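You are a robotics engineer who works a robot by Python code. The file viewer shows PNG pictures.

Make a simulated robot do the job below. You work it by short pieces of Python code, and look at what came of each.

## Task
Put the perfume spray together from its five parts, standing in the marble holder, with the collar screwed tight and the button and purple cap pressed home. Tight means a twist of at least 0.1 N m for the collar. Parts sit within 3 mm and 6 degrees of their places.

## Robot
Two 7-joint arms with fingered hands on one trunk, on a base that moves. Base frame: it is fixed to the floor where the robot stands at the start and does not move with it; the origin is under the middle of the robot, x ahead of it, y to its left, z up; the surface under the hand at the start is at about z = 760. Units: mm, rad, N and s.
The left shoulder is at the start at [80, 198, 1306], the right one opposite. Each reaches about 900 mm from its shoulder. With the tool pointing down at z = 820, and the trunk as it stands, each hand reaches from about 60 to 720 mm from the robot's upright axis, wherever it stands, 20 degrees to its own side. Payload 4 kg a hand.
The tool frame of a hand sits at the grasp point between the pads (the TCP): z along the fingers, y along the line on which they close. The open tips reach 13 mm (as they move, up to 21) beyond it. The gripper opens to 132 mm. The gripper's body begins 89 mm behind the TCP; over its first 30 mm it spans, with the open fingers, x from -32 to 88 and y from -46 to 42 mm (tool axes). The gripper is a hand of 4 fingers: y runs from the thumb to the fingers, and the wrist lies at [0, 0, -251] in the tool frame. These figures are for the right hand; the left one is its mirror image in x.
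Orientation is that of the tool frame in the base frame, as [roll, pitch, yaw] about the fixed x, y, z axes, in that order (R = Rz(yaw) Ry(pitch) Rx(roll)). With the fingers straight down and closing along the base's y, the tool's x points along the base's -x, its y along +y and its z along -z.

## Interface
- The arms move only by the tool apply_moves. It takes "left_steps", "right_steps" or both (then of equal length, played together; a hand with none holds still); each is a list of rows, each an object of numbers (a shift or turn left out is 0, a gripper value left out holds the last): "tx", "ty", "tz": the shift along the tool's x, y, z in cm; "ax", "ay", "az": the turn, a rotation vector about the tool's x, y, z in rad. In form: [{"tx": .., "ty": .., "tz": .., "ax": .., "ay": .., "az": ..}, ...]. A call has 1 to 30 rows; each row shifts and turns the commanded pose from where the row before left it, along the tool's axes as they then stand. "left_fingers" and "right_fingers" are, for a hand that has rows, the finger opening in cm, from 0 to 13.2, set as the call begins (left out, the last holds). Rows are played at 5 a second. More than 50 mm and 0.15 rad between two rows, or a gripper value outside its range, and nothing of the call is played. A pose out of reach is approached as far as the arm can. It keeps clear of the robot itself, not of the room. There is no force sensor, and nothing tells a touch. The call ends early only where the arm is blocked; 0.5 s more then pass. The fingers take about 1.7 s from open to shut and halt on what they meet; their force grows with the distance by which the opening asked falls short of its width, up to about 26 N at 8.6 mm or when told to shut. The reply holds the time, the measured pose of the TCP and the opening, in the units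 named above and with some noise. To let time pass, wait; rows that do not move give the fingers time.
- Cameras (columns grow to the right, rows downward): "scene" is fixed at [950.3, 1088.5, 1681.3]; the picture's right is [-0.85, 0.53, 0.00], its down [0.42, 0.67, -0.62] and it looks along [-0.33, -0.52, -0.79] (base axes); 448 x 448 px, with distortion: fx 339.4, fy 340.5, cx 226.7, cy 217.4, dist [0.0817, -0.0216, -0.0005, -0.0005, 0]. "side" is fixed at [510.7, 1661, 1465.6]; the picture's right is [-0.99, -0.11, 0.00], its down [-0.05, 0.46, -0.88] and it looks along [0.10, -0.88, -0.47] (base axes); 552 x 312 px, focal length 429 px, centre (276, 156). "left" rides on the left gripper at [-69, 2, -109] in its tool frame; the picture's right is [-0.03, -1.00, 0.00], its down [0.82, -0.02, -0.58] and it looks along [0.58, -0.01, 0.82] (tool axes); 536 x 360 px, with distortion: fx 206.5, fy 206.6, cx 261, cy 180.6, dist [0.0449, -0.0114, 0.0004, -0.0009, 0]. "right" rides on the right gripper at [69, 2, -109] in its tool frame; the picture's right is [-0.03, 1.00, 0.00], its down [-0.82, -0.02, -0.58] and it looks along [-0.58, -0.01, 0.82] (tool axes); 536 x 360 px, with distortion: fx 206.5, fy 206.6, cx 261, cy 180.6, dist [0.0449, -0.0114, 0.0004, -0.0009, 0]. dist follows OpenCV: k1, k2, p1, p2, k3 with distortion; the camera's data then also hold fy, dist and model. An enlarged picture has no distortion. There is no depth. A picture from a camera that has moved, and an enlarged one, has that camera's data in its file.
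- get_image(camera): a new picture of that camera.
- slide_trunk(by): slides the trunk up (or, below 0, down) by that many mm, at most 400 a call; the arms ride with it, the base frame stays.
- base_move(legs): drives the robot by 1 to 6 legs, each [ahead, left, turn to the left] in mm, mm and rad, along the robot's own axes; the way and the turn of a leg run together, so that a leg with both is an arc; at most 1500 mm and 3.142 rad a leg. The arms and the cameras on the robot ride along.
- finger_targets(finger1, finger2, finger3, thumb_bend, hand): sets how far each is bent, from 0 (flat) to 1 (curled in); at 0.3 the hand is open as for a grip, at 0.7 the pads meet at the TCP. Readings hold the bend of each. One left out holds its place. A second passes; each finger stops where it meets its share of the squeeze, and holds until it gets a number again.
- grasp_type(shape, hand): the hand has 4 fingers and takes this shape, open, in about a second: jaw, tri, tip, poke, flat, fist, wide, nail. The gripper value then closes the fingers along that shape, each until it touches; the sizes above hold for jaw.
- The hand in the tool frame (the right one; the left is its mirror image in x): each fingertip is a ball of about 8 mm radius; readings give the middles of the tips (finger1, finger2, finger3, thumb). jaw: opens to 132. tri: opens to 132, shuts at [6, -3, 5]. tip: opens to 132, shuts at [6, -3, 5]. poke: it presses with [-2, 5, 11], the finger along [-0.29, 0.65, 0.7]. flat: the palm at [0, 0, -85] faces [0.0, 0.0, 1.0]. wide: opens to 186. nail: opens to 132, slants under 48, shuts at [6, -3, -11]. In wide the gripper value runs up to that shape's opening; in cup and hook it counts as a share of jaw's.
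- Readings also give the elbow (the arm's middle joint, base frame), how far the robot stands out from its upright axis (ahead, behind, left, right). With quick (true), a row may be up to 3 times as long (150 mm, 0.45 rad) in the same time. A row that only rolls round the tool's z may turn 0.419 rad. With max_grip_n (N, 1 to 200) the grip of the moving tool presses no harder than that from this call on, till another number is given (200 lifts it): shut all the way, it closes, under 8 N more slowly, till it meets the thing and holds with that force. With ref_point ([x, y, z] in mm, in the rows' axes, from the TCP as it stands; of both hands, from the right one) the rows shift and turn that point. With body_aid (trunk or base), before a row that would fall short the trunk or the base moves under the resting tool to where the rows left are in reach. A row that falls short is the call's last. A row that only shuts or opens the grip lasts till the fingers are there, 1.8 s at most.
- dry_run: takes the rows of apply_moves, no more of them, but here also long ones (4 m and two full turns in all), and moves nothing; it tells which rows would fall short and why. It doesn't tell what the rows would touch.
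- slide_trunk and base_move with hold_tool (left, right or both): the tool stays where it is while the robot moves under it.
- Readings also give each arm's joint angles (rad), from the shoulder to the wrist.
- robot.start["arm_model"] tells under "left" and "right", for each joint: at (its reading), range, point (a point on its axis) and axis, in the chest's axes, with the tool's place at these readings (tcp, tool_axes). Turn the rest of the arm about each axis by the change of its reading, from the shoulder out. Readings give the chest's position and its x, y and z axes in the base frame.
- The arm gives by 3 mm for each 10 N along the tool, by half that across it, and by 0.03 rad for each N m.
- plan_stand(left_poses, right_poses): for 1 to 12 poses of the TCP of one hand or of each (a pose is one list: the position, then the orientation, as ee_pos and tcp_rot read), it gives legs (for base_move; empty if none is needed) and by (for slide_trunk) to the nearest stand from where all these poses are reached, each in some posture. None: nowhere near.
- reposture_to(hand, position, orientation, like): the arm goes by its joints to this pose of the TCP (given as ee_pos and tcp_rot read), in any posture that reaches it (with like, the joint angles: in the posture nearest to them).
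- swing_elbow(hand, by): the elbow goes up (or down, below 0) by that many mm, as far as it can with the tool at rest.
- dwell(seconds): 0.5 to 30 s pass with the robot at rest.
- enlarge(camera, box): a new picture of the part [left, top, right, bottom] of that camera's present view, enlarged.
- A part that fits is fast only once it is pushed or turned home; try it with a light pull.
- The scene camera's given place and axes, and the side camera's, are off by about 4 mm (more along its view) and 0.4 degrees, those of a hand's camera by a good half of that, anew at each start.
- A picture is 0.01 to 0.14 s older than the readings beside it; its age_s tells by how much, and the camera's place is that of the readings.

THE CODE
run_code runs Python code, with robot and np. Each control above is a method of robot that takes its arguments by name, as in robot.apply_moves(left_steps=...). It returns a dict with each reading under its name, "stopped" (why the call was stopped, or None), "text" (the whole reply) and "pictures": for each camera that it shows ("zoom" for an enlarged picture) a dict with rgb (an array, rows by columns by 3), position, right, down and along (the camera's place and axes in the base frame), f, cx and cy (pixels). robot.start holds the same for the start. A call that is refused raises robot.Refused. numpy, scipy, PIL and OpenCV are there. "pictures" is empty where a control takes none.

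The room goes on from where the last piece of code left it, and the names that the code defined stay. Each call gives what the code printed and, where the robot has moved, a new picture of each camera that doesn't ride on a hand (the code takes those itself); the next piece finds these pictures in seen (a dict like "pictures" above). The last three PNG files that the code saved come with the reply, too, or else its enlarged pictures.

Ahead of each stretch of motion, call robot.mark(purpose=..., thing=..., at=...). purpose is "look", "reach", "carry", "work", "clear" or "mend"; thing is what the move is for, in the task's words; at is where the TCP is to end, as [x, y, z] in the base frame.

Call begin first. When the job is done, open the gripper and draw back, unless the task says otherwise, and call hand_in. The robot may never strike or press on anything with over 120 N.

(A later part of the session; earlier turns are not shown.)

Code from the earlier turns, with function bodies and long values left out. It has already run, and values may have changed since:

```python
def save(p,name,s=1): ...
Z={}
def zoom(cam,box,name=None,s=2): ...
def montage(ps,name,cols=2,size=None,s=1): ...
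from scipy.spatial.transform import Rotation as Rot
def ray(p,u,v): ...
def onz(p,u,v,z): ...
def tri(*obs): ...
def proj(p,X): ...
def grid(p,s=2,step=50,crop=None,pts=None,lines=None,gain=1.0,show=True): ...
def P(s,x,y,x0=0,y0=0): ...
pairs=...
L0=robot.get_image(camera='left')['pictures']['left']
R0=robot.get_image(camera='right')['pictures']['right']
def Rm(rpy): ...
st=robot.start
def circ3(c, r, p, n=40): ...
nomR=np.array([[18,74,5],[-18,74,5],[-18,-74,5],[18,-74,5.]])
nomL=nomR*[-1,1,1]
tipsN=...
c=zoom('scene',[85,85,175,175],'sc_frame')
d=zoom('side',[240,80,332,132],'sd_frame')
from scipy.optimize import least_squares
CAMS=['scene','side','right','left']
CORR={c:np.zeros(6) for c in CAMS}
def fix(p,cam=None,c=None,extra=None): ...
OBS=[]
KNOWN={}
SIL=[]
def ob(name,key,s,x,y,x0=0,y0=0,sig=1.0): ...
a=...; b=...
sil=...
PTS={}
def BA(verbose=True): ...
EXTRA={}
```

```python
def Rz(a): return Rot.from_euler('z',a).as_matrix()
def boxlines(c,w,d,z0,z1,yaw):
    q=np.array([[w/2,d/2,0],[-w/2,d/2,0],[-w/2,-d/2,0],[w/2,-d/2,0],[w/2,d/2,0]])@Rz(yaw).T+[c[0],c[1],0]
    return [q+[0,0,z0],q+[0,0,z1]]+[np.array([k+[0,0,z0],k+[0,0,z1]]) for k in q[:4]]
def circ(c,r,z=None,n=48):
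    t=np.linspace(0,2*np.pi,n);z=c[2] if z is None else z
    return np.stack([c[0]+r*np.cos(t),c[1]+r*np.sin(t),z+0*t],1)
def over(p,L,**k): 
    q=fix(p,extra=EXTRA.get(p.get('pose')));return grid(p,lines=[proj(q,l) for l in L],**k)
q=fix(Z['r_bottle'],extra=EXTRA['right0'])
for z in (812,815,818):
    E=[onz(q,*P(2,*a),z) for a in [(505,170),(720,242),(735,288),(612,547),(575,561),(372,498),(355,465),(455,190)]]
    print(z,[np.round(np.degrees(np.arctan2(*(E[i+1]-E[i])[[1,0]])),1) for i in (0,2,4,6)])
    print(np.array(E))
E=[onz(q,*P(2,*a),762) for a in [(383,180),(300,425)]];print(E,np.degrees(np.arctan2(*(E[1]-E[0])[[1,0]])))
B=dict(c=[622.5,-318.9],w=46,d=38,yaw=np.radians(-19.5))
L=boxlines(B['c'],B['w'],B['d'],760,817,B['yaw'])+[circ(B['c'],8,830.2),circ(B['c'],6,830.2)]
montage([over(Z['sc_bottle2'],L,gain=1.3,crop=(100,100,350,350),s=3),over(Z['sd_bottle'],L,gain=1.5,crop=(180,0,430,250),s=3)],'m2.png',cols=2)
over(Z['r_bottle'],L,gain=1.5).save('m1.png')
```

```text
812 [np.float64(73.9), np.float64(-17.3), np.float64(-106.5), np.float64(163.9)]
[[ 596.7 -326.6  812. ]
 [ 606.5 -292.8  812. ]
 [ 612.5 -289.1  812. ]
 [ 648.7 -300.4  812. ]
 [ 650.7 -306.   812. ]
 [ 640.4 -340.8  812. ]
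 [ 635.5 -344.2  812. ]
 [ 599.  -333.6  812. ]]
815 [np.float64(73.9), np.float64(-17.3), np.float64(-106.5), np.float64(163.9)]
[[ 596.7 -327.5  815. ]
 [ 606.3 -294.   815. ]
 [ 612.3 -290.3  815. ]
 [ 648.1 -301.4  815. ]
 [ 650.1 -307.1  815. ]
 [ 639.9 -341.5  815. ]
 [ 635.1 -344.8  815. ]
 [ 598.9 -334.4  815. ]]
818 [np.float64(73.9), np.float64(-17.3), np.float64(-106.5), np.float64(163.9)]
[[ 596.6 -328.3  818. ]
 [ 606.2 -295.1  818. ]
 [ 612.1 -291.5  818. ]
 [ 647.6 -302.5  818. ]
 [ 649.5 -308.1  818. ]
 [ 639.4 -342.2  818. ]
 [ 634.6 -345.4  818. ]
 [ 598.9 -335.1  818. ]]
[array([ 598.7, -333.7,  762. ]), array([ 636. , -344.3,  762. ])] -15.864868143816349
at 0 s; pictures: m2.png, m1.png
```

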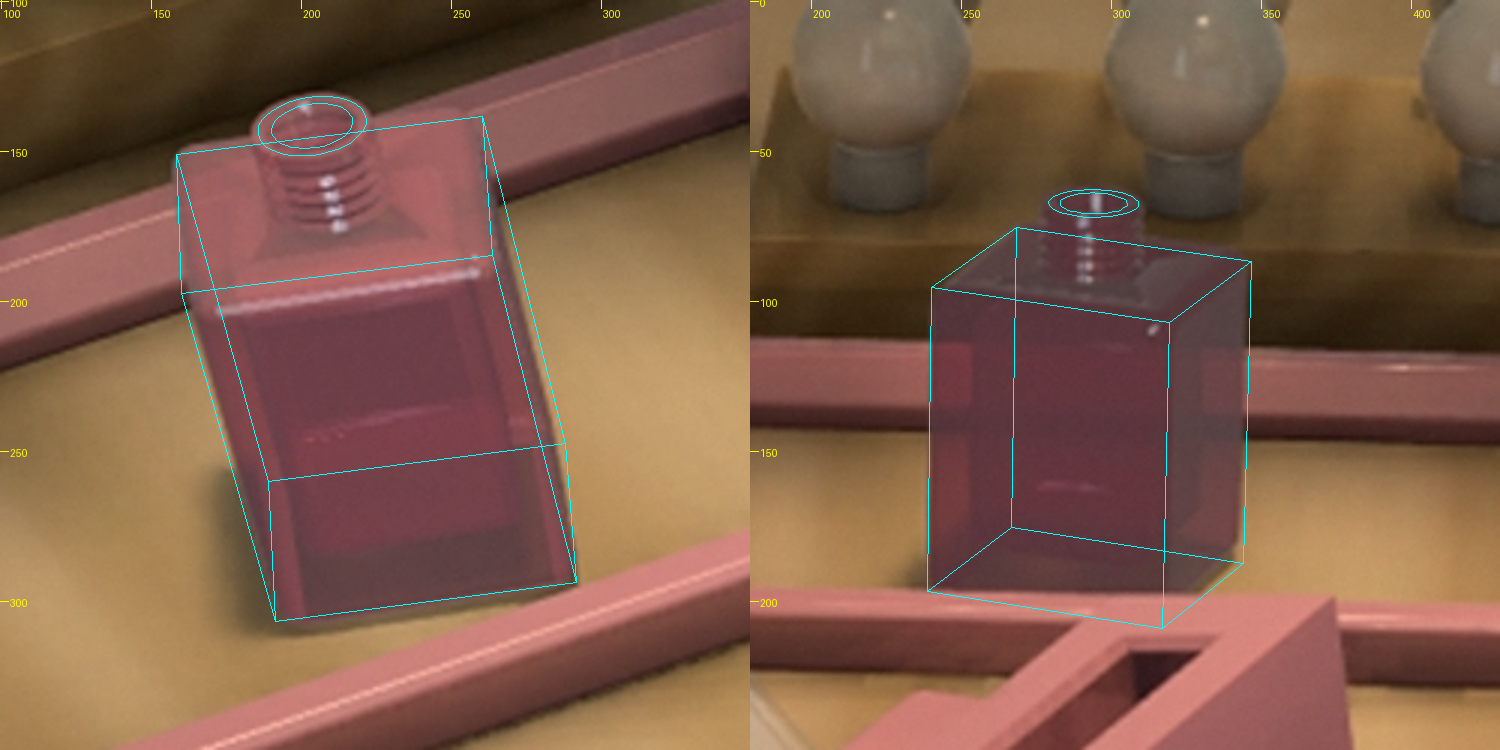

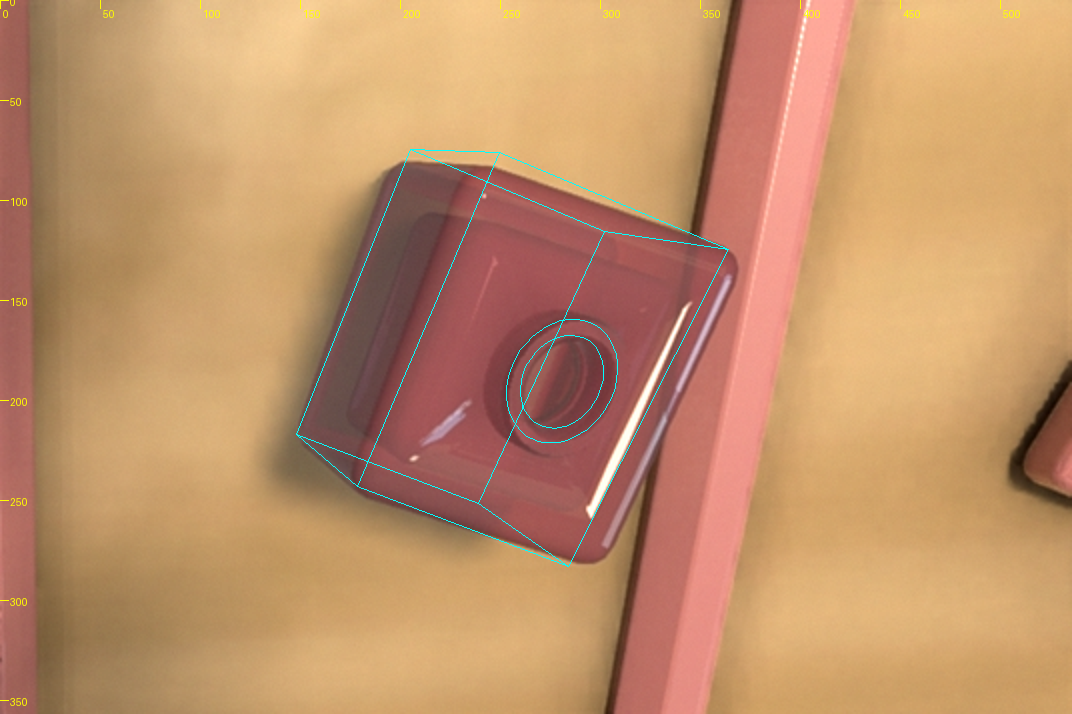

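```python
from scipy.spatial import ConvexHull
def F(key): p=Z[key];return fix(p,extra=EXTRA.get(p.get('pose')))
for k,(a,b) in pairs.items():
    if k[0] in 'hp' and 'bot' not in k: print(k,onz(F('sc_holder'),*P(2.5,*a),791.5),onz(F('sd_holder'),*P(2,*b),791.5))
print('r', [onz(F('r_holder'),*P(2,*a),791.5) for a in [(700,464),(915,461),(1062,303),(826,312)]])
print('inner', [onz(F('r_holder'),*P(2,*a),790) for a in [(708,459),(908,455),(1043,305)]])
print('floor corner',tri((F('r_holder'),*P(2,846,408)),(dict(position=[933.3,126.2,0],right=[1,0,0],down=[0,1,0],along=[0,0,1],f=1,cx=0,cy=0),0,0)))
# rounded box fit
sph=Rot.random(400,random_state=1).apply([0,0,1])
def rb(x):
    cx,cy,w,d,h,yaw,r=x
    C=np.array([[sx*(w/2-r),sy*(d/2-r),z] for sx in(-1,1) for sy in(-1,1) for z in(760.5+r,760.5+h-r)])@Rz(yaw).T+[cx,cy,0]
    return (C[:,None]+r*sph[None]).reshape(-1,3)
ed=[('r_bottle',2,0,0,[(505,170),(620,208),(720,242),(735,288),(675,415),(612,547),(575,561),(470,529),(372,498),(325,468),(300,425),(340,305),(383,180),(440,163)]),
('sc_bottle2',3,100,100,[(205,143),(440,108),(180,230),(230,440),(272,595),(490,175),(535,390),(572,560),(330,627),(500,597)]),
('sd_bottle',3,180,0,[(182,320),(178,560),(497,290),(490,530),(220,262),(440,240),(460,575)])]
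def resb(x):
    V=rb(x);r=[]
    for k,s,x0,y0,L in ed:
        H=ConvexHull(proj(F(k),V)).equations
        for a in L: r.append((H[:,:2]@np.array(P(s,*a,x0,y0))+H[:,2]).max())
    return np.array(r)
s=least_squares(resb,[623,-318.5,45,45,57,-0.28,3],diff_step=1e-4,loss='soft_l1');print(np.round(s.x,3).tolist(),np.degrees(s.x[5]),s.fun)
```

```text
h_far_l [962.2  34.1 791.5] [962.9  34.1 791.5]
h_far_r [862.6  31.1 791.5] [863.   31.2 791.5]
h_near_r [859.7 171.4 791.5] [859.6 171.9 791.5]
p_far_l [936.2  79.2 791.5] [937.3  78.5 791.5]
p_far_r [886.2  76.6 791.5] [886.2  76.5 791.5]
p_near_r [885.5 126.8 791.5] [885.3 125.5 791.5]
p_near_l [935.4 128.  791.5] [934.1 127.5 791.5]
r [array([935.5,  77.7, 791.5]), array([935.6, 128.3, 791.5]), array([885.7, 127.8, 791.5]), array([887.2,  76.9, 791.5])]
inner [array([935.4,  80.9, 790. ]), array([935.1, 127.8, 790. ]), array([887.5, 126.4, 790. ])]
floor corner (array([933.5, 126.1, 775.5]), [0.26, 0.26])
[623.182, -317.766, 45.474, 44.676, 58.307, -0.283, 2.618] -16.233300451375136 [-0.1  0.3  0.3  1.   0.1 -1.1  0.3  0.2 -0.4  1.4 -0.6  0.   0.1 -1.
  0.  -0.3  0.  -0.3  0.4  1.4 -1.9 -0.9  0.6 -0.3 -0.9 -0.7  0.9  0.8
 -0.7  0.7 -0. ]
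at 0 s; pictures: none, as the robot has not moved
```

```python
AM=robot.start['arm_model']
def fk(h,q,allp=False):
    m=AM[h];R=np.eye(3);t=np.zeros(3);pts=[]
    for i in range(7):
        a=np.array(m['axis'][i]);a=a/np.linalg.norm(a);p=np.array(m['point'][i])
        pts.append(R@p+t)
        Ri=Rot.from_rotvec(a*(q[i]-m['at'][i])).as_matrix()
        t=t+R@(p-Ri@p);R=R@Ri
    Rt=R@np.array(m['tool_axes']).T
    return (R@np.array(m['tcp'])+t,Rt,pts) if allp else (R@np.array(m['tcp'])+t,Rt)
def down(psi): # tool z down; psi=0 is the start orientation; psi turns about base z
    return Rz(psi)@np.diag([-1.,1,-1])
def rpy(R): return Rot.from_matrix(R).as_euler('xyz').tolist()
def ik(h,pos,R,base,cz,q0,w=0.5):
    Rb=Rz(base[2]);pc=Rb.T@(np.array(pos)-[base[0],base[1],cz]);Rc=Rb.T@R
    lo,hi=np.array(AM[h]['range']).T
    def f(q):
        p,Rt=fk(h,q);return np.concatenate([p-pc,300*Rot.from_matrix(Rt@Rc.T).as_rotvec(),w*(q-q0)])
    s=least_squares(f,np.clip(q0,lo+1e-3,hi-1e-3),bounds=(lo,hi));return s.x,np.linalg.norm(s.fun[:6])
print(fk('right',AM['right']['at']))
HC=np.array([910.8,102.6])
def pose(p,psi): return list(map(float,p))+rpy(down(psi))
for nm,kw in dict(bottle=dict(right_poses=[pose([623,-318,805],-0.283)]),
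  holderR=dict(right_poses=[pose([*HC,820],0.026),pose([*HC,900],0.026)]),
  pumpL=dict(left_poses=[pose([941,261,840],np.pi),pose([*HC,920],np.pi)]),
  collarL=dict(left_poses=[pose([935,797,772],np.pi)]),
  allL=dict(left_poses=[pose([935,797,772],np.pi),pose([*HC,850],np.pi),pose([537,923,772],np.pi)]),
  ).items():
    r=robot.plan_stand(**kw);print(nm,r['text'])
print('sill',tri((fix(Z['sc_sill'],'scene'),*P(2.2,389,294)),(fix(Z['sd_sill'],'side'),*P(2.2,742,182))))
print('wall',tri((fix(Z['sc_sill'],'scene'),*P(2.2,330,316)),(fix(Z['sd_sill'],'side'),*P(2.2,688,177))))
print('lid top',tri((F('sc_frame'),*P(2.5,752,540)),(F('sd_frame'),*P(2.5,597,127))))
print('lid l',tri((F('sc_frame'),*P(2.5,592,985)),(F('sd_frame'),*P(2.5,256,532))))
for q in [(815,173),(828,420),(842,770)]: print('near edge',onz(F('sd_robot'),*P(2.5,*q),760.5))
```

```text
(array([ 655.2, -410.2, -299.7]), array([[-1.,  0.,  0.],
       [ 0.,  1.,  0.],
       [-0.,  0., -1.]]))
bottle legs: [[75.0, 0.0, 0.0]]
by: -100.0
holderR legs: [[375.0, 225.0, 0.0]]
by: 0.0
pumpL legs: [[375.0, 0.0, 0.0]]
by: -100.0
collarL legs: [[450.0, 375.0, 0.0]]
by: -100.0
allL legs: [[450.0, 300.0, 0.0]]
by: -200.0
sill (array([1007. ,  552.6,  919.7]), [0.31, 0.31])
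wall (array([1042.8,  548. ,  919.2]), [0.39, 0.39])
lid top (array([668.8,  93.9, 925.4]), [0.26, 0.26])
lid l (array([754.2, 127.3, 824.3]), [0.43, 0.43])
near edge [ 490.  -747.2  760.5]
near edge [466.8 401.5 760.5]
near edge [ 458.3 1002.3  760.5]
at 0 s; pictures: scene, side
```

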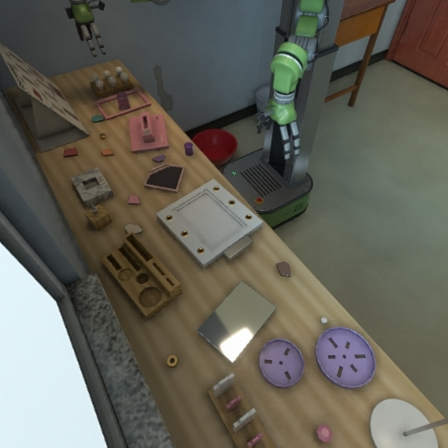

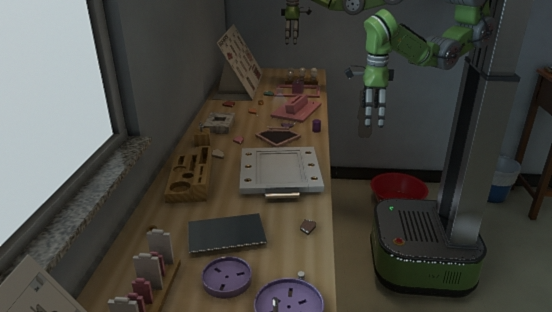

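```python
from scipy.spatial.transform import Slerp
S=dict(robot.start)
POSE_N=[0]
def upd(r):
    for k,v in r.items():
        if k not in('pictures','text'): S[k]=v
    POSE_N[0]+=1
    return r
def cur(h): return np.array(S[h+'_ee_pos'],float),Rm(S[h+'_tcp_rot'])
def psi_of(R): return np.arctan2(-R[1,0],-R[0,0])
def show(hs=('left','right')):
    print('t',S['time'],'stopped',S['stopped'],'base',S['robot x, y, heading'],'chest',S['chest position'])
    for h in hs:
        p,R=cur(h)
        print(h,p,'psi %.2f'%np.degrees(psi_of(R)),'tilt',np.round(np.degrees(R[:2,2]),2).tolist(),'open',S[h+'_opening'],S[h+'_shape'],'q',S[h+'_joint angles'],'elbow',S[h+'_elbow'])
        print('   tips',S[h+'_fingertips'],S[h+'_bend'])
def dense(p0,R0,wps,rnd=30):
    # wps: list of (pos, R or ('roll',angle) or None); corners rounded
    Ps=[np.array(p0,float)]+[np.array(w[0],float) for w in wps]
    Rs=[R0];rv=[]
    for w in wps:
        if w[1] is None: v=np.zeros(3)
        elif isinstance(w[1],tuple): 
            # (target R, turn about base z)
            v=('z',w[1][1],Rot.from_matrix((Rz(w[1][1])@Rs[-1]).T@w[1][0]).as_rotvec())
        else: v=Rot.from_matrix(Rs[-1].T@w[1]).as_rotvec()
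        rv.append(v); Rs.append(interpR(Rs[-1],v,1))
    Ls=[max(np.linalg.norm(Ps[i+1]-Ps[i]),(np.hypot(rv[i][1],np.linalg.norm(rv[i][2])) if isinstance(rv[i],tuple) else np.linalg.norm(rv[i]))*320,1e-3) for i in range(len(wps))]
    cum=np.concatenate([[0],np.cumsum(Ls)])
    def at(s):
        s=np.clip(s,0,cum[-1]);i=min(np.searchsorted(cum,s,'right')-1,len(Ls)-1);f=(s-cum[i])/Ls[i]
        return Ps[i]+f*(Ps[i+1]-Ps[i]),interpR(Rs[i],rv[i],f)
    def sm(s):
        w=min(rnd,s,cum[-1]-s);p=np.mean([at(s+w*k)[0] for k in np.linspace(-1,1,9)],0) if w>0 else at(s)[0]
        return p,at(s)[1]
    return sm,cum[-1]
def interpR(R,v,f):
    if isinstance(v,tuple): return Rz(v[1]*f)@R@Rot.from_rotvec(v[2]*f).as_matrix()
    return R@Rot.from_rotvec(v*f).as_matrix()
def prof(n):
    v=np.ones(n)
    if n>=6: v[0]=.5;v[-1]=.35;v[-2]=.7
    elif n>=3: v[0]=.7;v[-1]=.5
    return np.cumsum(v)/v.sum()
def mkrows(p0,R0,seq):
    rows=[];p,R=p0,R0
    for q,Q in seq:
        t=R.T@(q-p)/10;a=Rot.from_matrix(R.T@Q).as_rotvec()
        rows.append(dict(zip(('tx','ty','tz','ax','ay','az'),map(float,np.round(np.r_[t,a],5)))));p,R=q,Q
    return rows
def plan(h,wps,n=None,step=40,rnd=30):
    p0,R0=cur(h);sm,L=dense(p0,R0,wps,rnd)
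    if n is None:
        n=1
        while np.diff(np.r_[0,prof(n)]).max()*L>step:n+=1
    return mkrows(p0,R0,[sm(s*L) for s in prof(n)])
def go(left=None,right=None,lf=None,rf=None,step=40,rnd=30,dry=False,lrows=None,rrows=None,**kw):
    n=max([len(plan(h,w,step=step,rnd=rnd)) for h,w in(('left',left),('right',right)) if w]+[len(x) for x in (lrows,rrows) if x])
    a={}
    if left:a['left_steps']=plan('left',left,n,rnd=rnd)
    if right:a['right_steps']=plan('right',right,n,rnd=rnd)
    if lrows:a['left_steps']=lrows+[{'tx':0}]*(n-len(lrows))
    if rrows:a['right_steps']=rrows+[{'tx':0}]*(n-len(rrows))
    if dry:
        r=robot.dry_run(**a);print(n,'rows:',r['text']);return r
    if lf is not None:a['left_fingers']=lf
    if rf is not None:a['right_fingers']=rf
    r=upd(robot.apply_moves(**a,**kw))
    if r['stopped']:print('STOPPED',r['stopped'])
    return r
def pic(cam,name=None,box=None):
    p=robot.get_image(camera=cam)['pictures'][cam] if box is None else robot.enlarge(camera=cam,box=[int(round(b)) for b in box])['pictures']['zoom']
    p['cam']=cam;p['pose']=None if cam in('scene','side') else f'{cam}{POSE_N[0]}'
    if p['pose']: p['tool']=cur(cam)
    if name:Z[name]=p
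    return p
def look(cam,X,name=None,mag=6):
    p=pic(cam);u,v=proj(fix(p),X);H,W=p['rgb'].shape[:2];w=W/mag/2;h=H/mag/2
    u=np.clip(u,w,W-w);v=np.clip(v,h,H-h)
    return pic(cam,name,[u-w,v-h,u+w,v+h])
BOT=np.array([623.0,-318.2]);BYAW=np.radians(-16.2)
go(right=[([*BOT,880],down(BYAW)),([*BOT,808],None)],lrows=[{'az':np.pi/9}]*9,dry=True)
q=np.array(AM['right']['at'])
print(ik('right',[*BOT,808],down(BYAW),[2.4,0.3,0],1305,q))
for base in ([400,280,0],[350,300,0],[200,200,0]):
  for cz in (1305,1205):
    print(base,cz)
    for h,nm,p,psi in [('right','holder',[*HC,823],0),('right','pump',[941,261,840],0),('right','cap',[522,113,795],0),('left','collar',[935,797,775],np.pi),('left','holder',[*HC,850],np.pi),('left','btn',[537,923,775],np.pi)]:
        q0=np.array(AM[h]['at']);
        if h=='left':q0[6]-=np.pi
        q,e=ik(h,p,down(psi),base,cz,q0);print('  ',h,nm,np.round(q,2).tolist(),round(e,1),'elbow',fk(h,q,True)[2][3]+[base[0],base[1],cz])
```

```text
9 rows: every row is in reach
left fingertips at the last pose, as now bent (base frame): [[338.0, 362.0, 969.0], [374.0, 362.0, 969.0], [374.0, 510.0, 969.0], [338.0, 510.0, 969.0]]
right fingertips at the last pose, as now bent (base frame): [[626.0, -241.0, 804.0], [660.0, -251.0, 804.0], [619.0, -393.0, 803.0], [584.0, -383.0, 803.0]]
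(array([ 0.2,  0.8, -0.2,  1. ,  2.5,  2. ,  1. ]), np.float64(0.0016916037492022038))
[400, 280, 0] 1305
   right holder [-0.05, 0.36, -0.09, 1.68, 2.13, 2.54, 0.6] 0.0 elbow [614.2  89.  995.5]
   right pump [-0.37, 0.57, -0.13, 1.44, 2.21, 2.43, 1.01] 0.0 elbow [ 660.3  153.  1028.8]
   right cap [-0.59, -0.9, -0.08, 2.57, 2.52, 1.93, 1.54] 0.0 elbow [ 268.5  -57.7 1077.6]
   left collar [0.61, 0.66, 0.29, 0.46, 2.62, 1.71, 0.44] 0.0 elbow [ 691.7  627.5 1106.5]
   left holder [-0.71, 0.66, 0.39, 0.57, 2.49, 1.99, 1.63] 0.0 elbow [ 679.   303.2 1121.2]
   left btn [1.44, -0.04, 0.89, 0.75, 2.5, 1.95, -0.5] 0.0 elbow [ 496.2  619.8 1053.8]
[400, 280, 0] 1205
   right holder [-0.05, -0.04, 0.94, 1.15, 1.85, 2.86, 0.32] 0.0 elbow [625.   89.5 962.5]
   right pump [-0.37, 0.32, 0.64, 1.1, 1.85, 2.86, 0.64] 0.0 elbow [673.9 158.3 979.5]
   right cap [-0.59, -1.15, 0.46, 2.57, 2.2, 2.45, 1.21] 12.3 elbow [284.2 -46.5 984. ]
   left collar [0.61, 0.53, 0.6, 0.59, 2.41, 2.11, 0.24] 0.0 elbow [ 683.1  621.4 1019.9]
   left holder [-0.71, 0.66, 0.52, 0.7, 2.23, 2.4, 1.37] 0.0 elbow [ 682.8  299.9 1042.7]
   left btn [1.44, -0.1, 1.13, 0.81, 2.29, 2.32, -0.72] 0.0 elbow [496.5 621.7 982.2]
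[350, 300, 0] 1305
   right holder [0.0, 0.52, -0.13, 1.47, 2.24, 2.38, 0.67] 0.0 elbow [ 608.6  102.7 1018.9]
   right pump [-0.3, 0.73, -0.16, 1.23, 2.33, 2.26, 1.06] 0.0 elbow [ 649.1  171.1 1058.1]
   right cap [-0.11, -0.7, -0.16, 2.57, 2.41, 2.12, 0.95] 0.0 elbow [ 216.7   80.  1039.4]
   left collar [0.53, 1.12, -0.21, 0.33, 2.72, 1.47, 0.62] 4.5 elbow [ 691.   653.5 1159.4]
   left holder [-0.68, 1.25, -0.21, 0.33, 2.66, 1.62, 1.77] 8.2 elbow [ 676.7  293.7 1199.1]
   left btn [1.32, -0.09, 0.91, 0.79, 2.49, 1.97, -0.39] 0.0 elbow [ 460.4  626.5 1050.4]
[350, 300, 0] 1205
   right holder [0.0, 0.28, 0.58, 1.2, 1.84, 2.86, 0.27] 0.0 elbow [624.7 102.7 962.5]
   right pump [-0.3, 0.71, 0.04, 1.3, 1.87, 2.84, 0.59] 0.0 elbow [667.  176.6 981. ]
   right cap [-0.11, -0.97, 0.41, 2.57, 1.99, 2.71, 0.52] 0.0 elbow [232.8  81.8 947.4]
   left collar [0.53, 0.76, 0.38, 0.49, 2.48, 1.99, 0.38] 0.0 elbow [ 670.9  641.5 1045.9]
   left holder [-0.68, 1.07, 0.16, 0.45, 2.44, 2.07, 1.55] 0.0 elbow [ 672.9  296.9 1103.1]
   left btn [1.32, -0.15, 1.14, 0.85, 2.27, 2.34, -0.62] 0.0 elbow [461.1 629.3 978.2]
[200, 200, 0] 1305
   right holder [-0.16, 1.22, -0.21, 0.33, 2.7, 1.52, 1.28] 27.9 elbow [ 591.5   52.3 1187.9]
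   right pump [-0.37, 1.26, -0.21, 0.33, 2.73, 1.45, 1.52] 76.9 elbow [ 578.   119.9 1201.3]
   right cap [-0.42, -0.13, -0.12, 2.2, 2.13, 2.54, 0.98] 0.0 elbow [251.4  -9.  967.2]
   left collar [0.55, 1.18, -0.21, 0.33, 2.8, 1.23, 0.69] 138.8 elbow [ 545.7  561.  1177.2]
   left holder [-0.44, 1.27, -0.21, 0.33, 2.71, 1.49, 1.57] 64.3 elbow [ 570.9  260.8 1205. ]
   left btn [1.11, 1.12, -0.21, 0.33, 2.71, 1.47, 0.03] 1.8 elbow [ 412.7  672.4 1158.7]
[200, 200, 0] 1205
   right holder [-0.16, 1.37, -0.21, 0.33, 2.59, 1.78, 1.18] 6.5 elbow [ 605.3   54.5 1137. ]
   right pump [-0.37, 1.4, -0.21, 0.33, 2.64, 1.68, 1.43] 58.1 elbow [ 588.8  124.1 1148.5]
   right cap [-0.42, -0.72, 1.08, 1.7, 1.85, 2.86, 0.7] 0.0 elbow [261.1  -4.5 934.5]
   left collar [0.55, 1.31, -0.21, 0.33, 2.73, 1.43, 0.62] 113.0 elbow [ 557.8  568.3 1119.9]
   left holder [-0.44, 1.41, -0.21, 0.33, 2.61, 1.73, 1.48] 46.6 elbow [ 581.   256.2 1153. ]
   left btn [1.11, 0.72, 0.43, 0.47, 2.48, 1.99, -0.2] 0.0 elbow [ 400.9  648.2 1044.8]
at 0 s; pictures: scene, side
```

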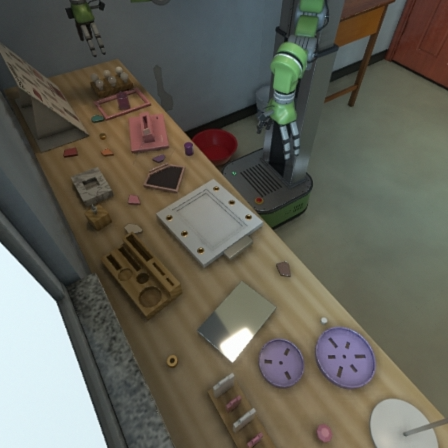

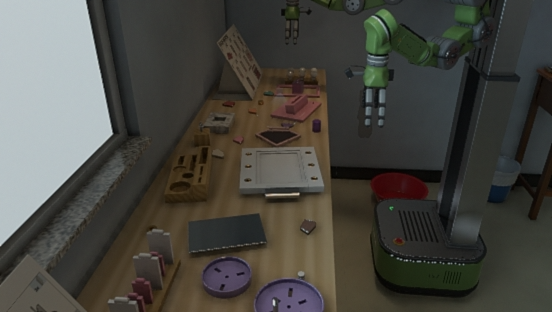

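```python
robot.mark(purpose='reach',thing='bottle',at=[623,-318,808])
go(right=[([*BOT,890],down(BYAW)),([*BOT,858],None)],lrows=[{'az':float(a)} for a in np.diff(np.r_[0,prof(9)])*np.pi],rf=7.0,step=30)
show()
p=pic('left','l1');grid(p,gain=1.8).save('m1.png')
a=look('right',[*BOT,815],'r_b1',mag=3)
L=boxlines(BOT,45,45,760.5,818.8,BYAW)+[circ(BOT,8,830.2),circ(BOT,6,830.2)]
over(a,L,gain=1.4).save('m2.png')
```

```text
t 2.9 stopped None base [2.4, 0.3, 0.001] chest [3.0, 0.7, 1305.4]
left [356.3 436.4 973.7] psi -179.71 tilt [-0.34, -0.09] open 132.1 jaw q [0.712, -0.562, 1.656, 0.951, 1.894, 2.806, -0.384] elbow [139.0, 244.1, 1118.6]
   tips [[-18.8, 73.9, 5.3], [18.8, 74.0, 5.5], [18.1, -74.4, 4.8], [-17.4, -73.4, 5.0]] [0.3, 0.3, 0.3, 0.3]
right [ 621.8 -317.   858.6] psi -16.02 tilt [0.28, 0.13] open 69.6 jaw q [0.22, 0.773, -0.126, 1.164, 2.323, 2.271, 0.81] elbow [323.1, -251.3, 1072.9]
   tips [[18.2, 43.8, 5.6], [-17.2, 42.8, 5.2], [-17.4, -43.3, 4.5], [18.3, -43.5, 5.3]] [0.49, 0.49, 0.49, 0.49]
at 3 s; pictures: scene, side, m1.png, m2.png
```

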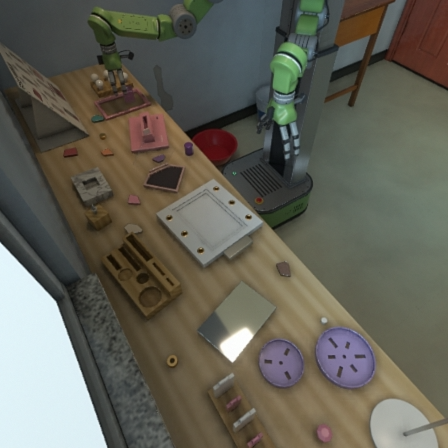

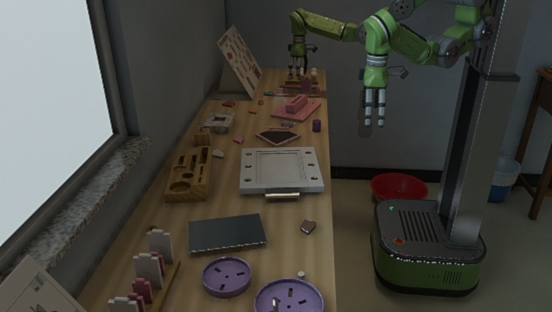

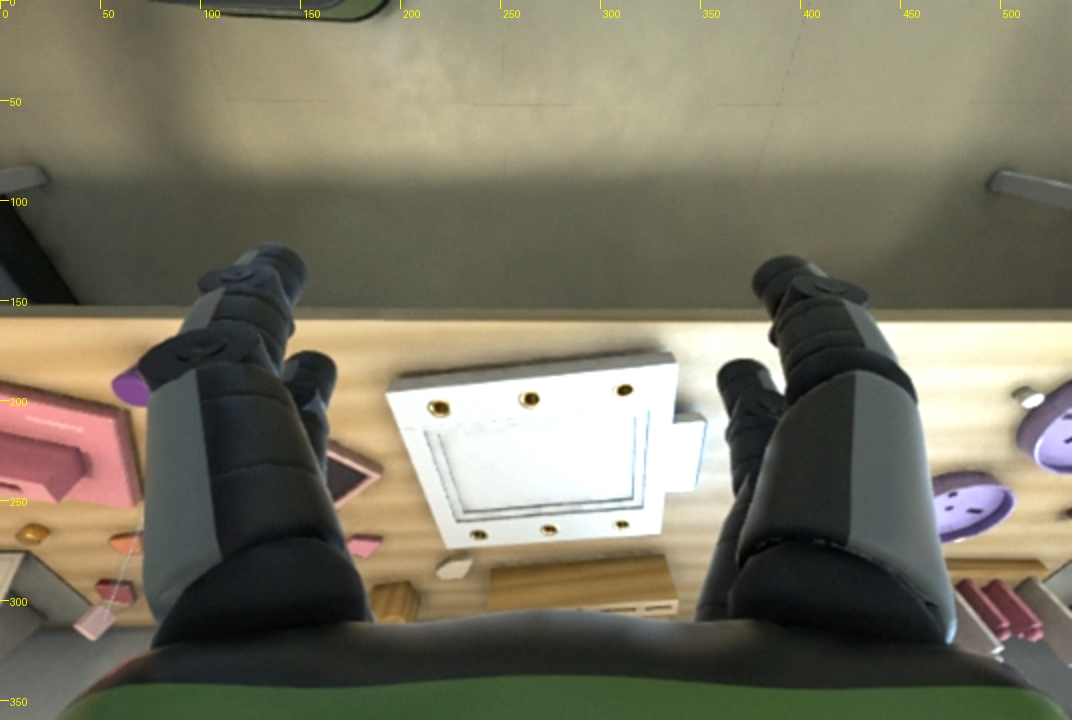

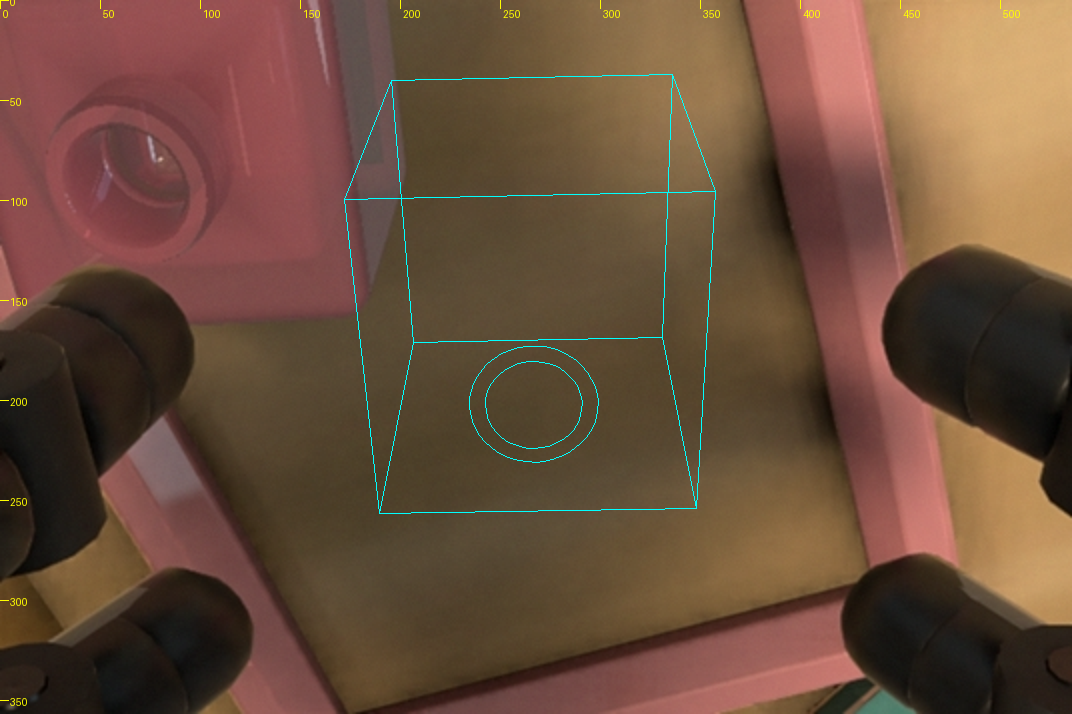

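```python
a=pic('scene','sc_b2',[85,55,160,130]);b=pic('side','sd_b2',[260,55,352,107])
montage([over(a,L,gain=1.4),over(b,L,gain=1.6)],'m1.png',cols=1)
p=pic('right','r1');over(p,L,gain=1.4).save('m2.png')
print({k:v for k,v in p.items() if k!='rgb'})
```

```text
{'position': array([ 557.4, -295.8,  967.5]), 'right': array([0.3, 1. , 0. ]), 'down': array([ 0.8, -0.2,  0.6]), 'along': array([ 0.6, -0.2, -0.8]), 'f': 206.5, 'cx': 261.0, 'cy': 180.6, 'fy': 206.6, 'dist': array([ 0., -0.,  0., -0.,  0.]), 'model': 'radial', 'age_s': 0.104, 'cam': 'right', 'pose': 'right1', 'tool': (array([ 621.8, -317. ,  858.6]), array([[-1. ,  0.3,  0. ],
       [ 0.3,  1. ,  0. ],
       [-0. ,  0. , -1. ]]))}
at 3 s; pictures: m1.png, m2.png
```

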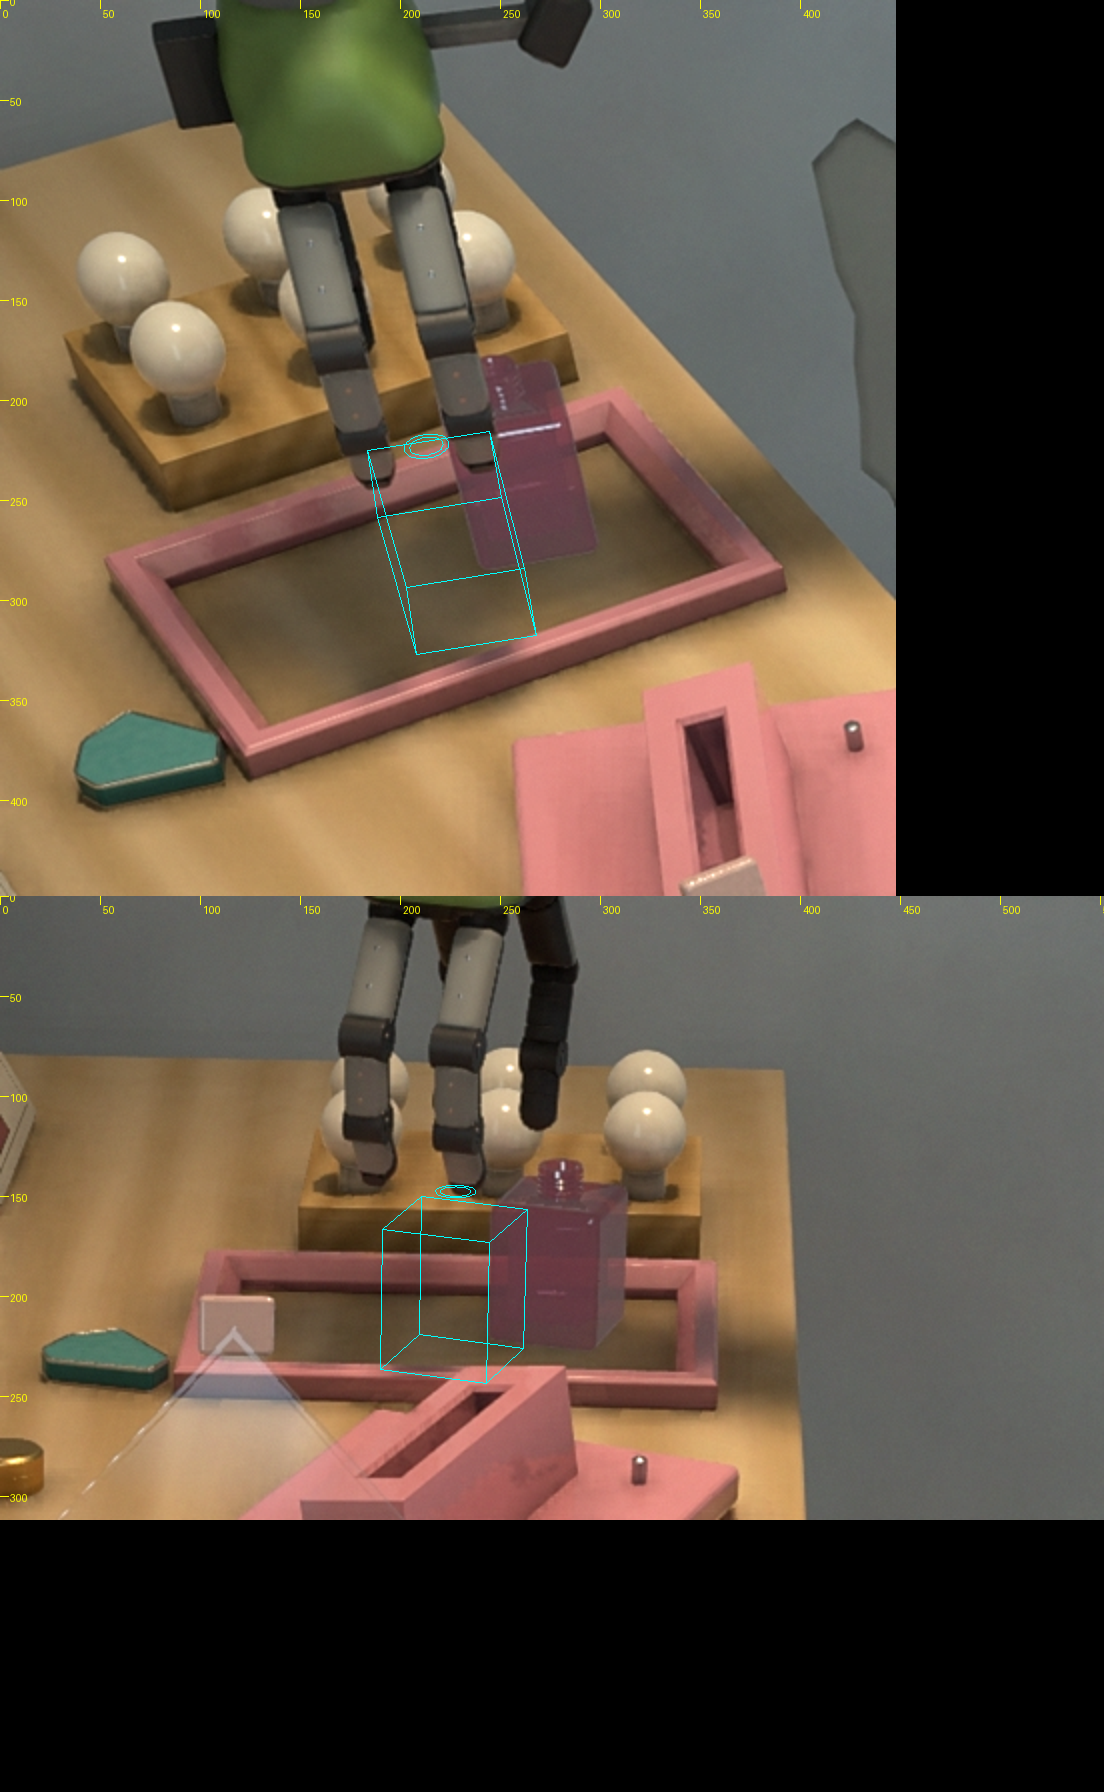

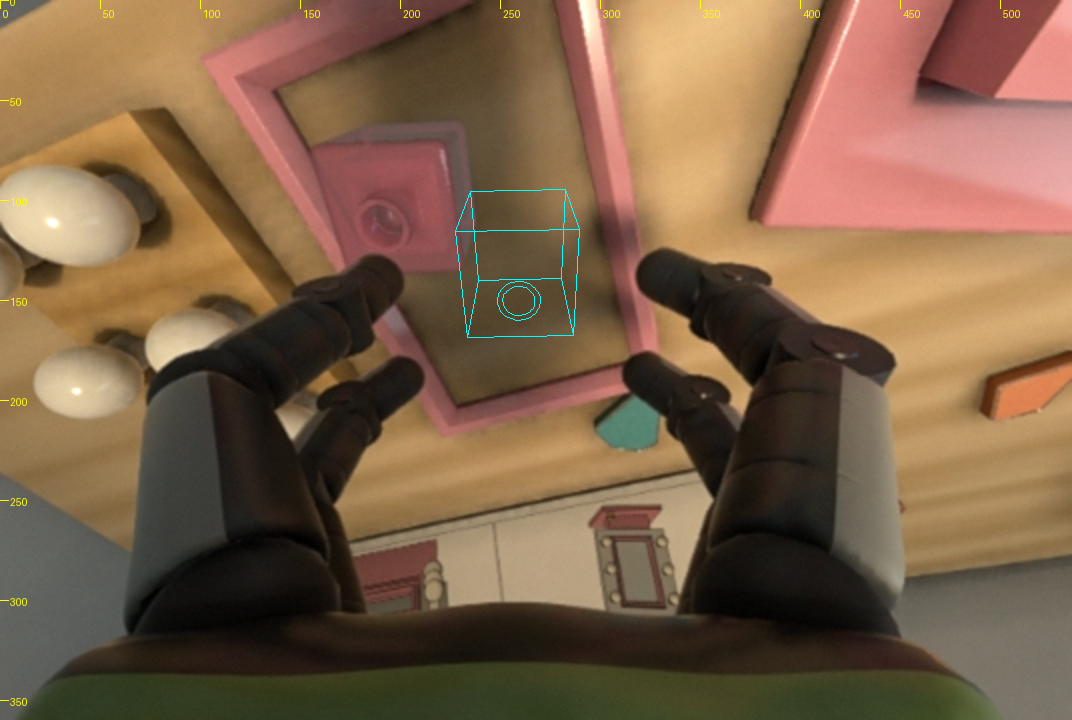

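```python
a=look('right',[582,-355,815],'r_b2',mag=3.5)
n=tri((F('r_b1'),*P(2,128,183)),(F('sd_b2'),*P(2,560,1167-896)));print(n, onz(F('r_b1'),*P(2,128,183),830.2))
c=onz(F('r_b1'),*P(2,128,183),830.2)
L=boxlines(c,45,45,760.5,818.8,BYAW)+[circ(c,8,830.2),circ(c,6,830.2)]
over(a,L,gain=1.5).save('m1.png')
b=look('scene',[*c[:2],800],'sc_b3',mag=9);d=look('side',[*c[:2],800],'sd_b3',mag=8)
montage([over(b,L,gain=1.4,s=1.5),over(d,L,gain=1.6,s=1.5)],'m2.png')
print('bulb',tri((F('r1'),*P(2,66,215)),(F('sc_b2'),*P(2,467,258)),(F('sd_b2'),*P(2,645,1130-896))))
print('bulb2',tri((F('r1'),*P(2,200,347)),(F('sc_b2'),*P(2,325,300)),(F('sd_b2'),*P(2,503,1128-896))))
l1=F('l1')
print('legs',onz(l1,*P(2,45,180),0),onz(l1,*P(2,992,182),0),'floor seen to',onz(l1,*P(2,530,308),0),'base front',onz(l1,*P(2,330,20),100))
```

```text
(array([ 583.1, -352.8,  830.6]), [0.0, 0.0]) [ 583.2 -353.   830.2]
bulb (array([ 552. , -467.4,  811.1]), [0.86, 1.11, 0.71])
bulb2 (array([ 612. , -463.5,  812.3]), [0.81, 1.07, 0.38])
legs [ 546.5 -686.2    0. ] [ 495.5 1557.2    0. ] floor seen to [851.6 467.9   0. ] base front [232.4  84.7 100. ]
at 3 s; pictures: m1.png, m2.png
```

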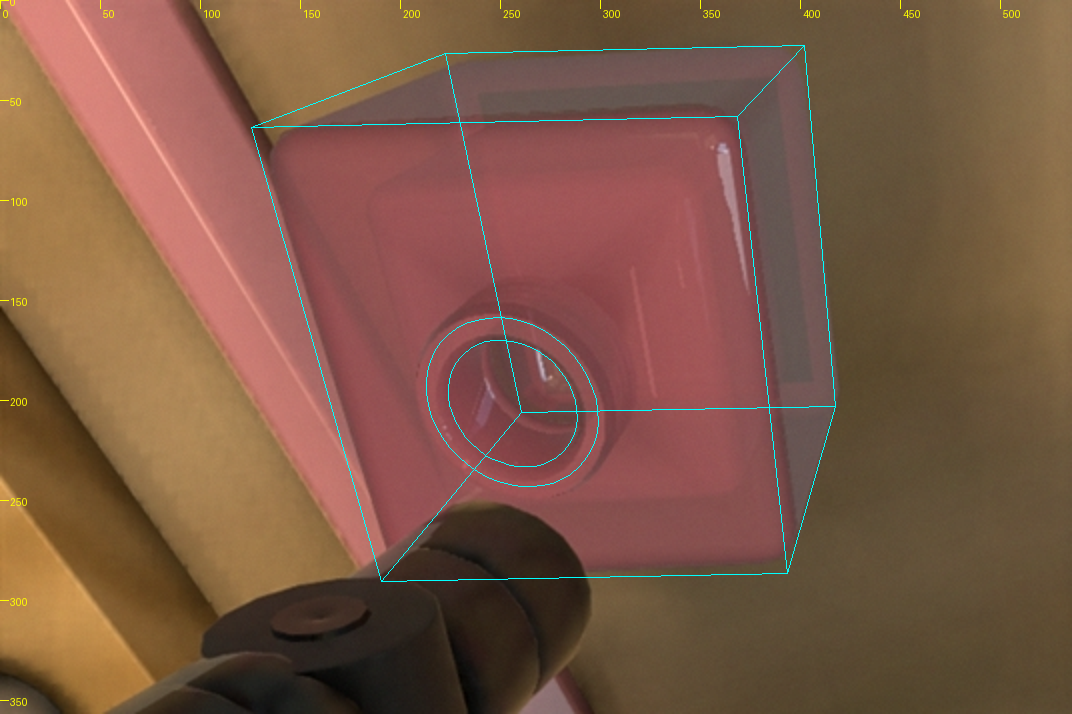

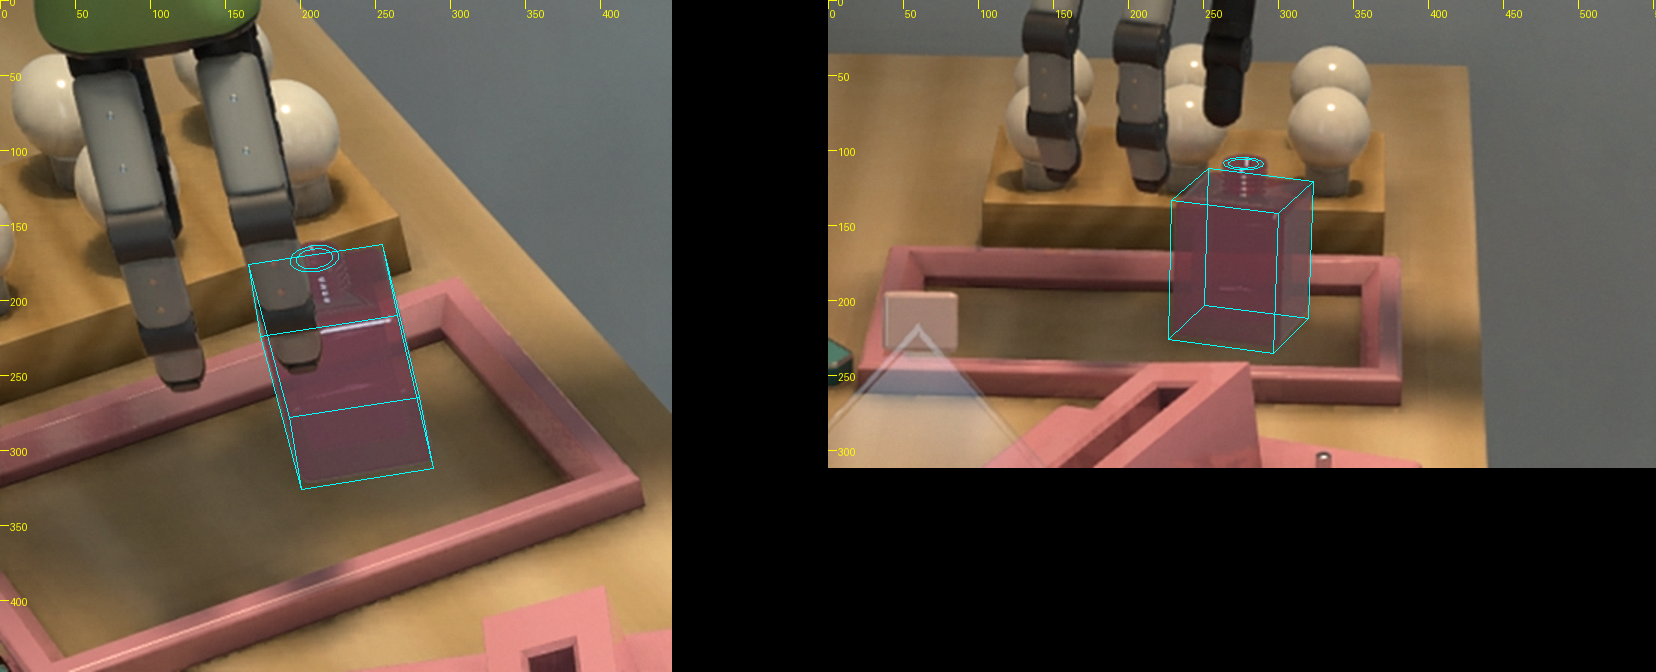

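```python
BOT=np.array([583.1,-352.9])
robot.mark(purpose='reach',thing='bottle',at=[*BOT,808])
go(right=[([*BOT,854],down(BYAW)),([*BOT,808],None)],step=20,rnd=10)
show(['right'])
a=look('right',[*BOT,812],'r_b3',mag=3)
L=boxlines(BOT,45,45,760.5,818.8,BYAW)+[circ(BOT,8,830.2),circ(BOT,6,830.2)]
over(a,L,gain=1.5).save('m1.png')
```

```text
t 4.7 stopped None base [2.4, 0.3, 0.001] chest [2.7, 0.6, 1305.4]
right [ 584.4 -353.5  807.5] psi -16.42 tilt [-0.18, -0.22] open 69.6 jaw q [0.298, 0.665, -0.14, 1.211, 2.386, 2.161, 0.806] elbow [285.4, -262.9, 1046.7]
   tips [[18.2, 43.8, 5.6], [-17.2, 42.8, 5.2], [-17.4, -43.3, 4.5], [18.3, -43.5, 5.3]] [0.49, 0.49, 0.49, 0.49]
at 5 s; pictures: scene, side, m1.png
```

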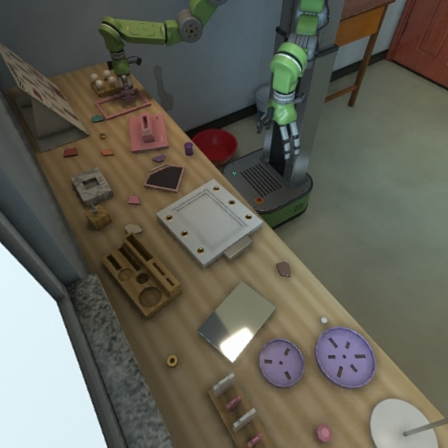

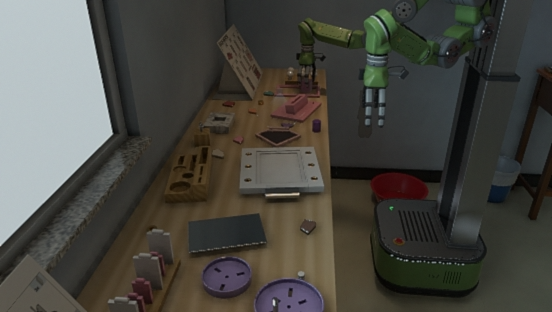

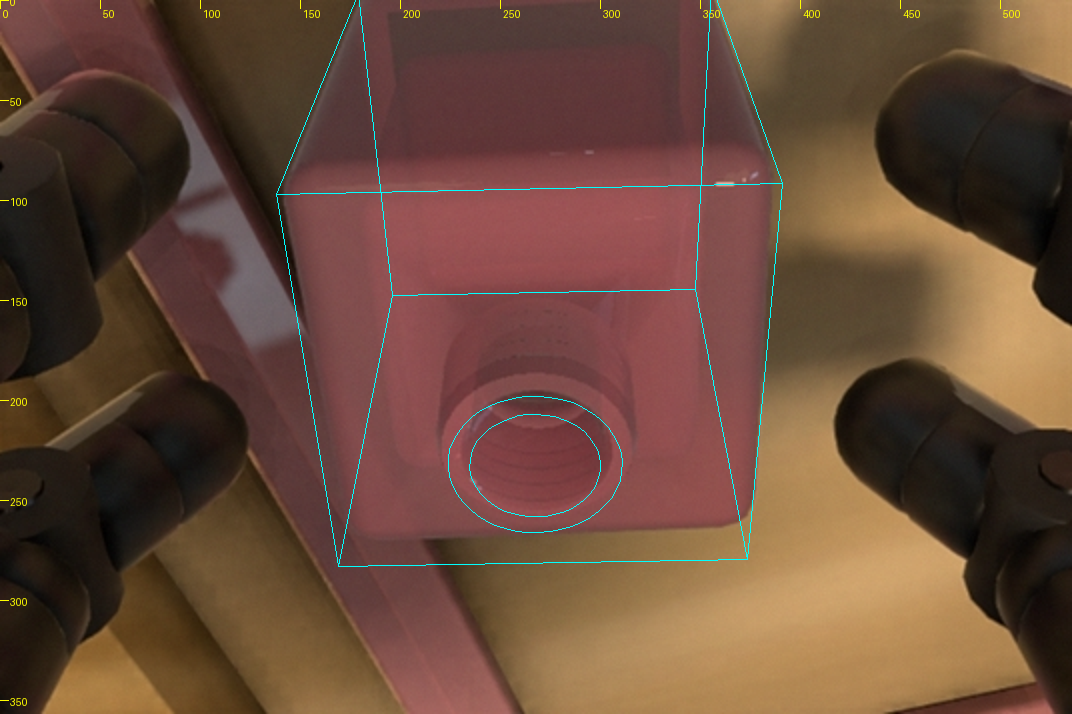

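```python
def totool(p,X): 
    t,R=p['tool'];return (np.array(X)-t)@R
def fromtool(p,X): 
    t,R=p['tool'];return np.array(X)@R.T+t
q=F('r_b3')
for z in (829,830.2,831.5):
    X=onz(q,*P(2,540,447),z);print(z,X,totool(q,X))
print(tri((F('r_b1'),*P(2,128,183)),(F('sd_b2'),*P(2,560,1167-896)),(q,*P(2,540,447))))
a=pic('right','r_b4',[170,90,350,210]);q=F('r_b4')
tp=fromtool(q,[[18,43,5],[-18,43,5],[-18,-43,5],[18,-43,5]])
grid(a,gain=1.6,lines=[circ3(t,8.6,q) for t in tp]).save('m1.png')
d=look('side',[*BOT,800],'sd_b4',mag=8)
over(d,L,gain=1.6,s=2.5).save('m2.png')
```

```text
829 [ 581.9 -352.   829. ] [  2.9   0.6 -21.5]
830.2 [ 581.  -351.8  830.2] [  3.8   0.6 -22.7]
831.5 [ 580.1 -351.4  831.5] [  4.8   0.6 -24. ]
(array([ 582.7, -352.5,  830.1]), [0.68, 0.77, 1.4])
at 5 s; pictures: m1.png, m2.png
```

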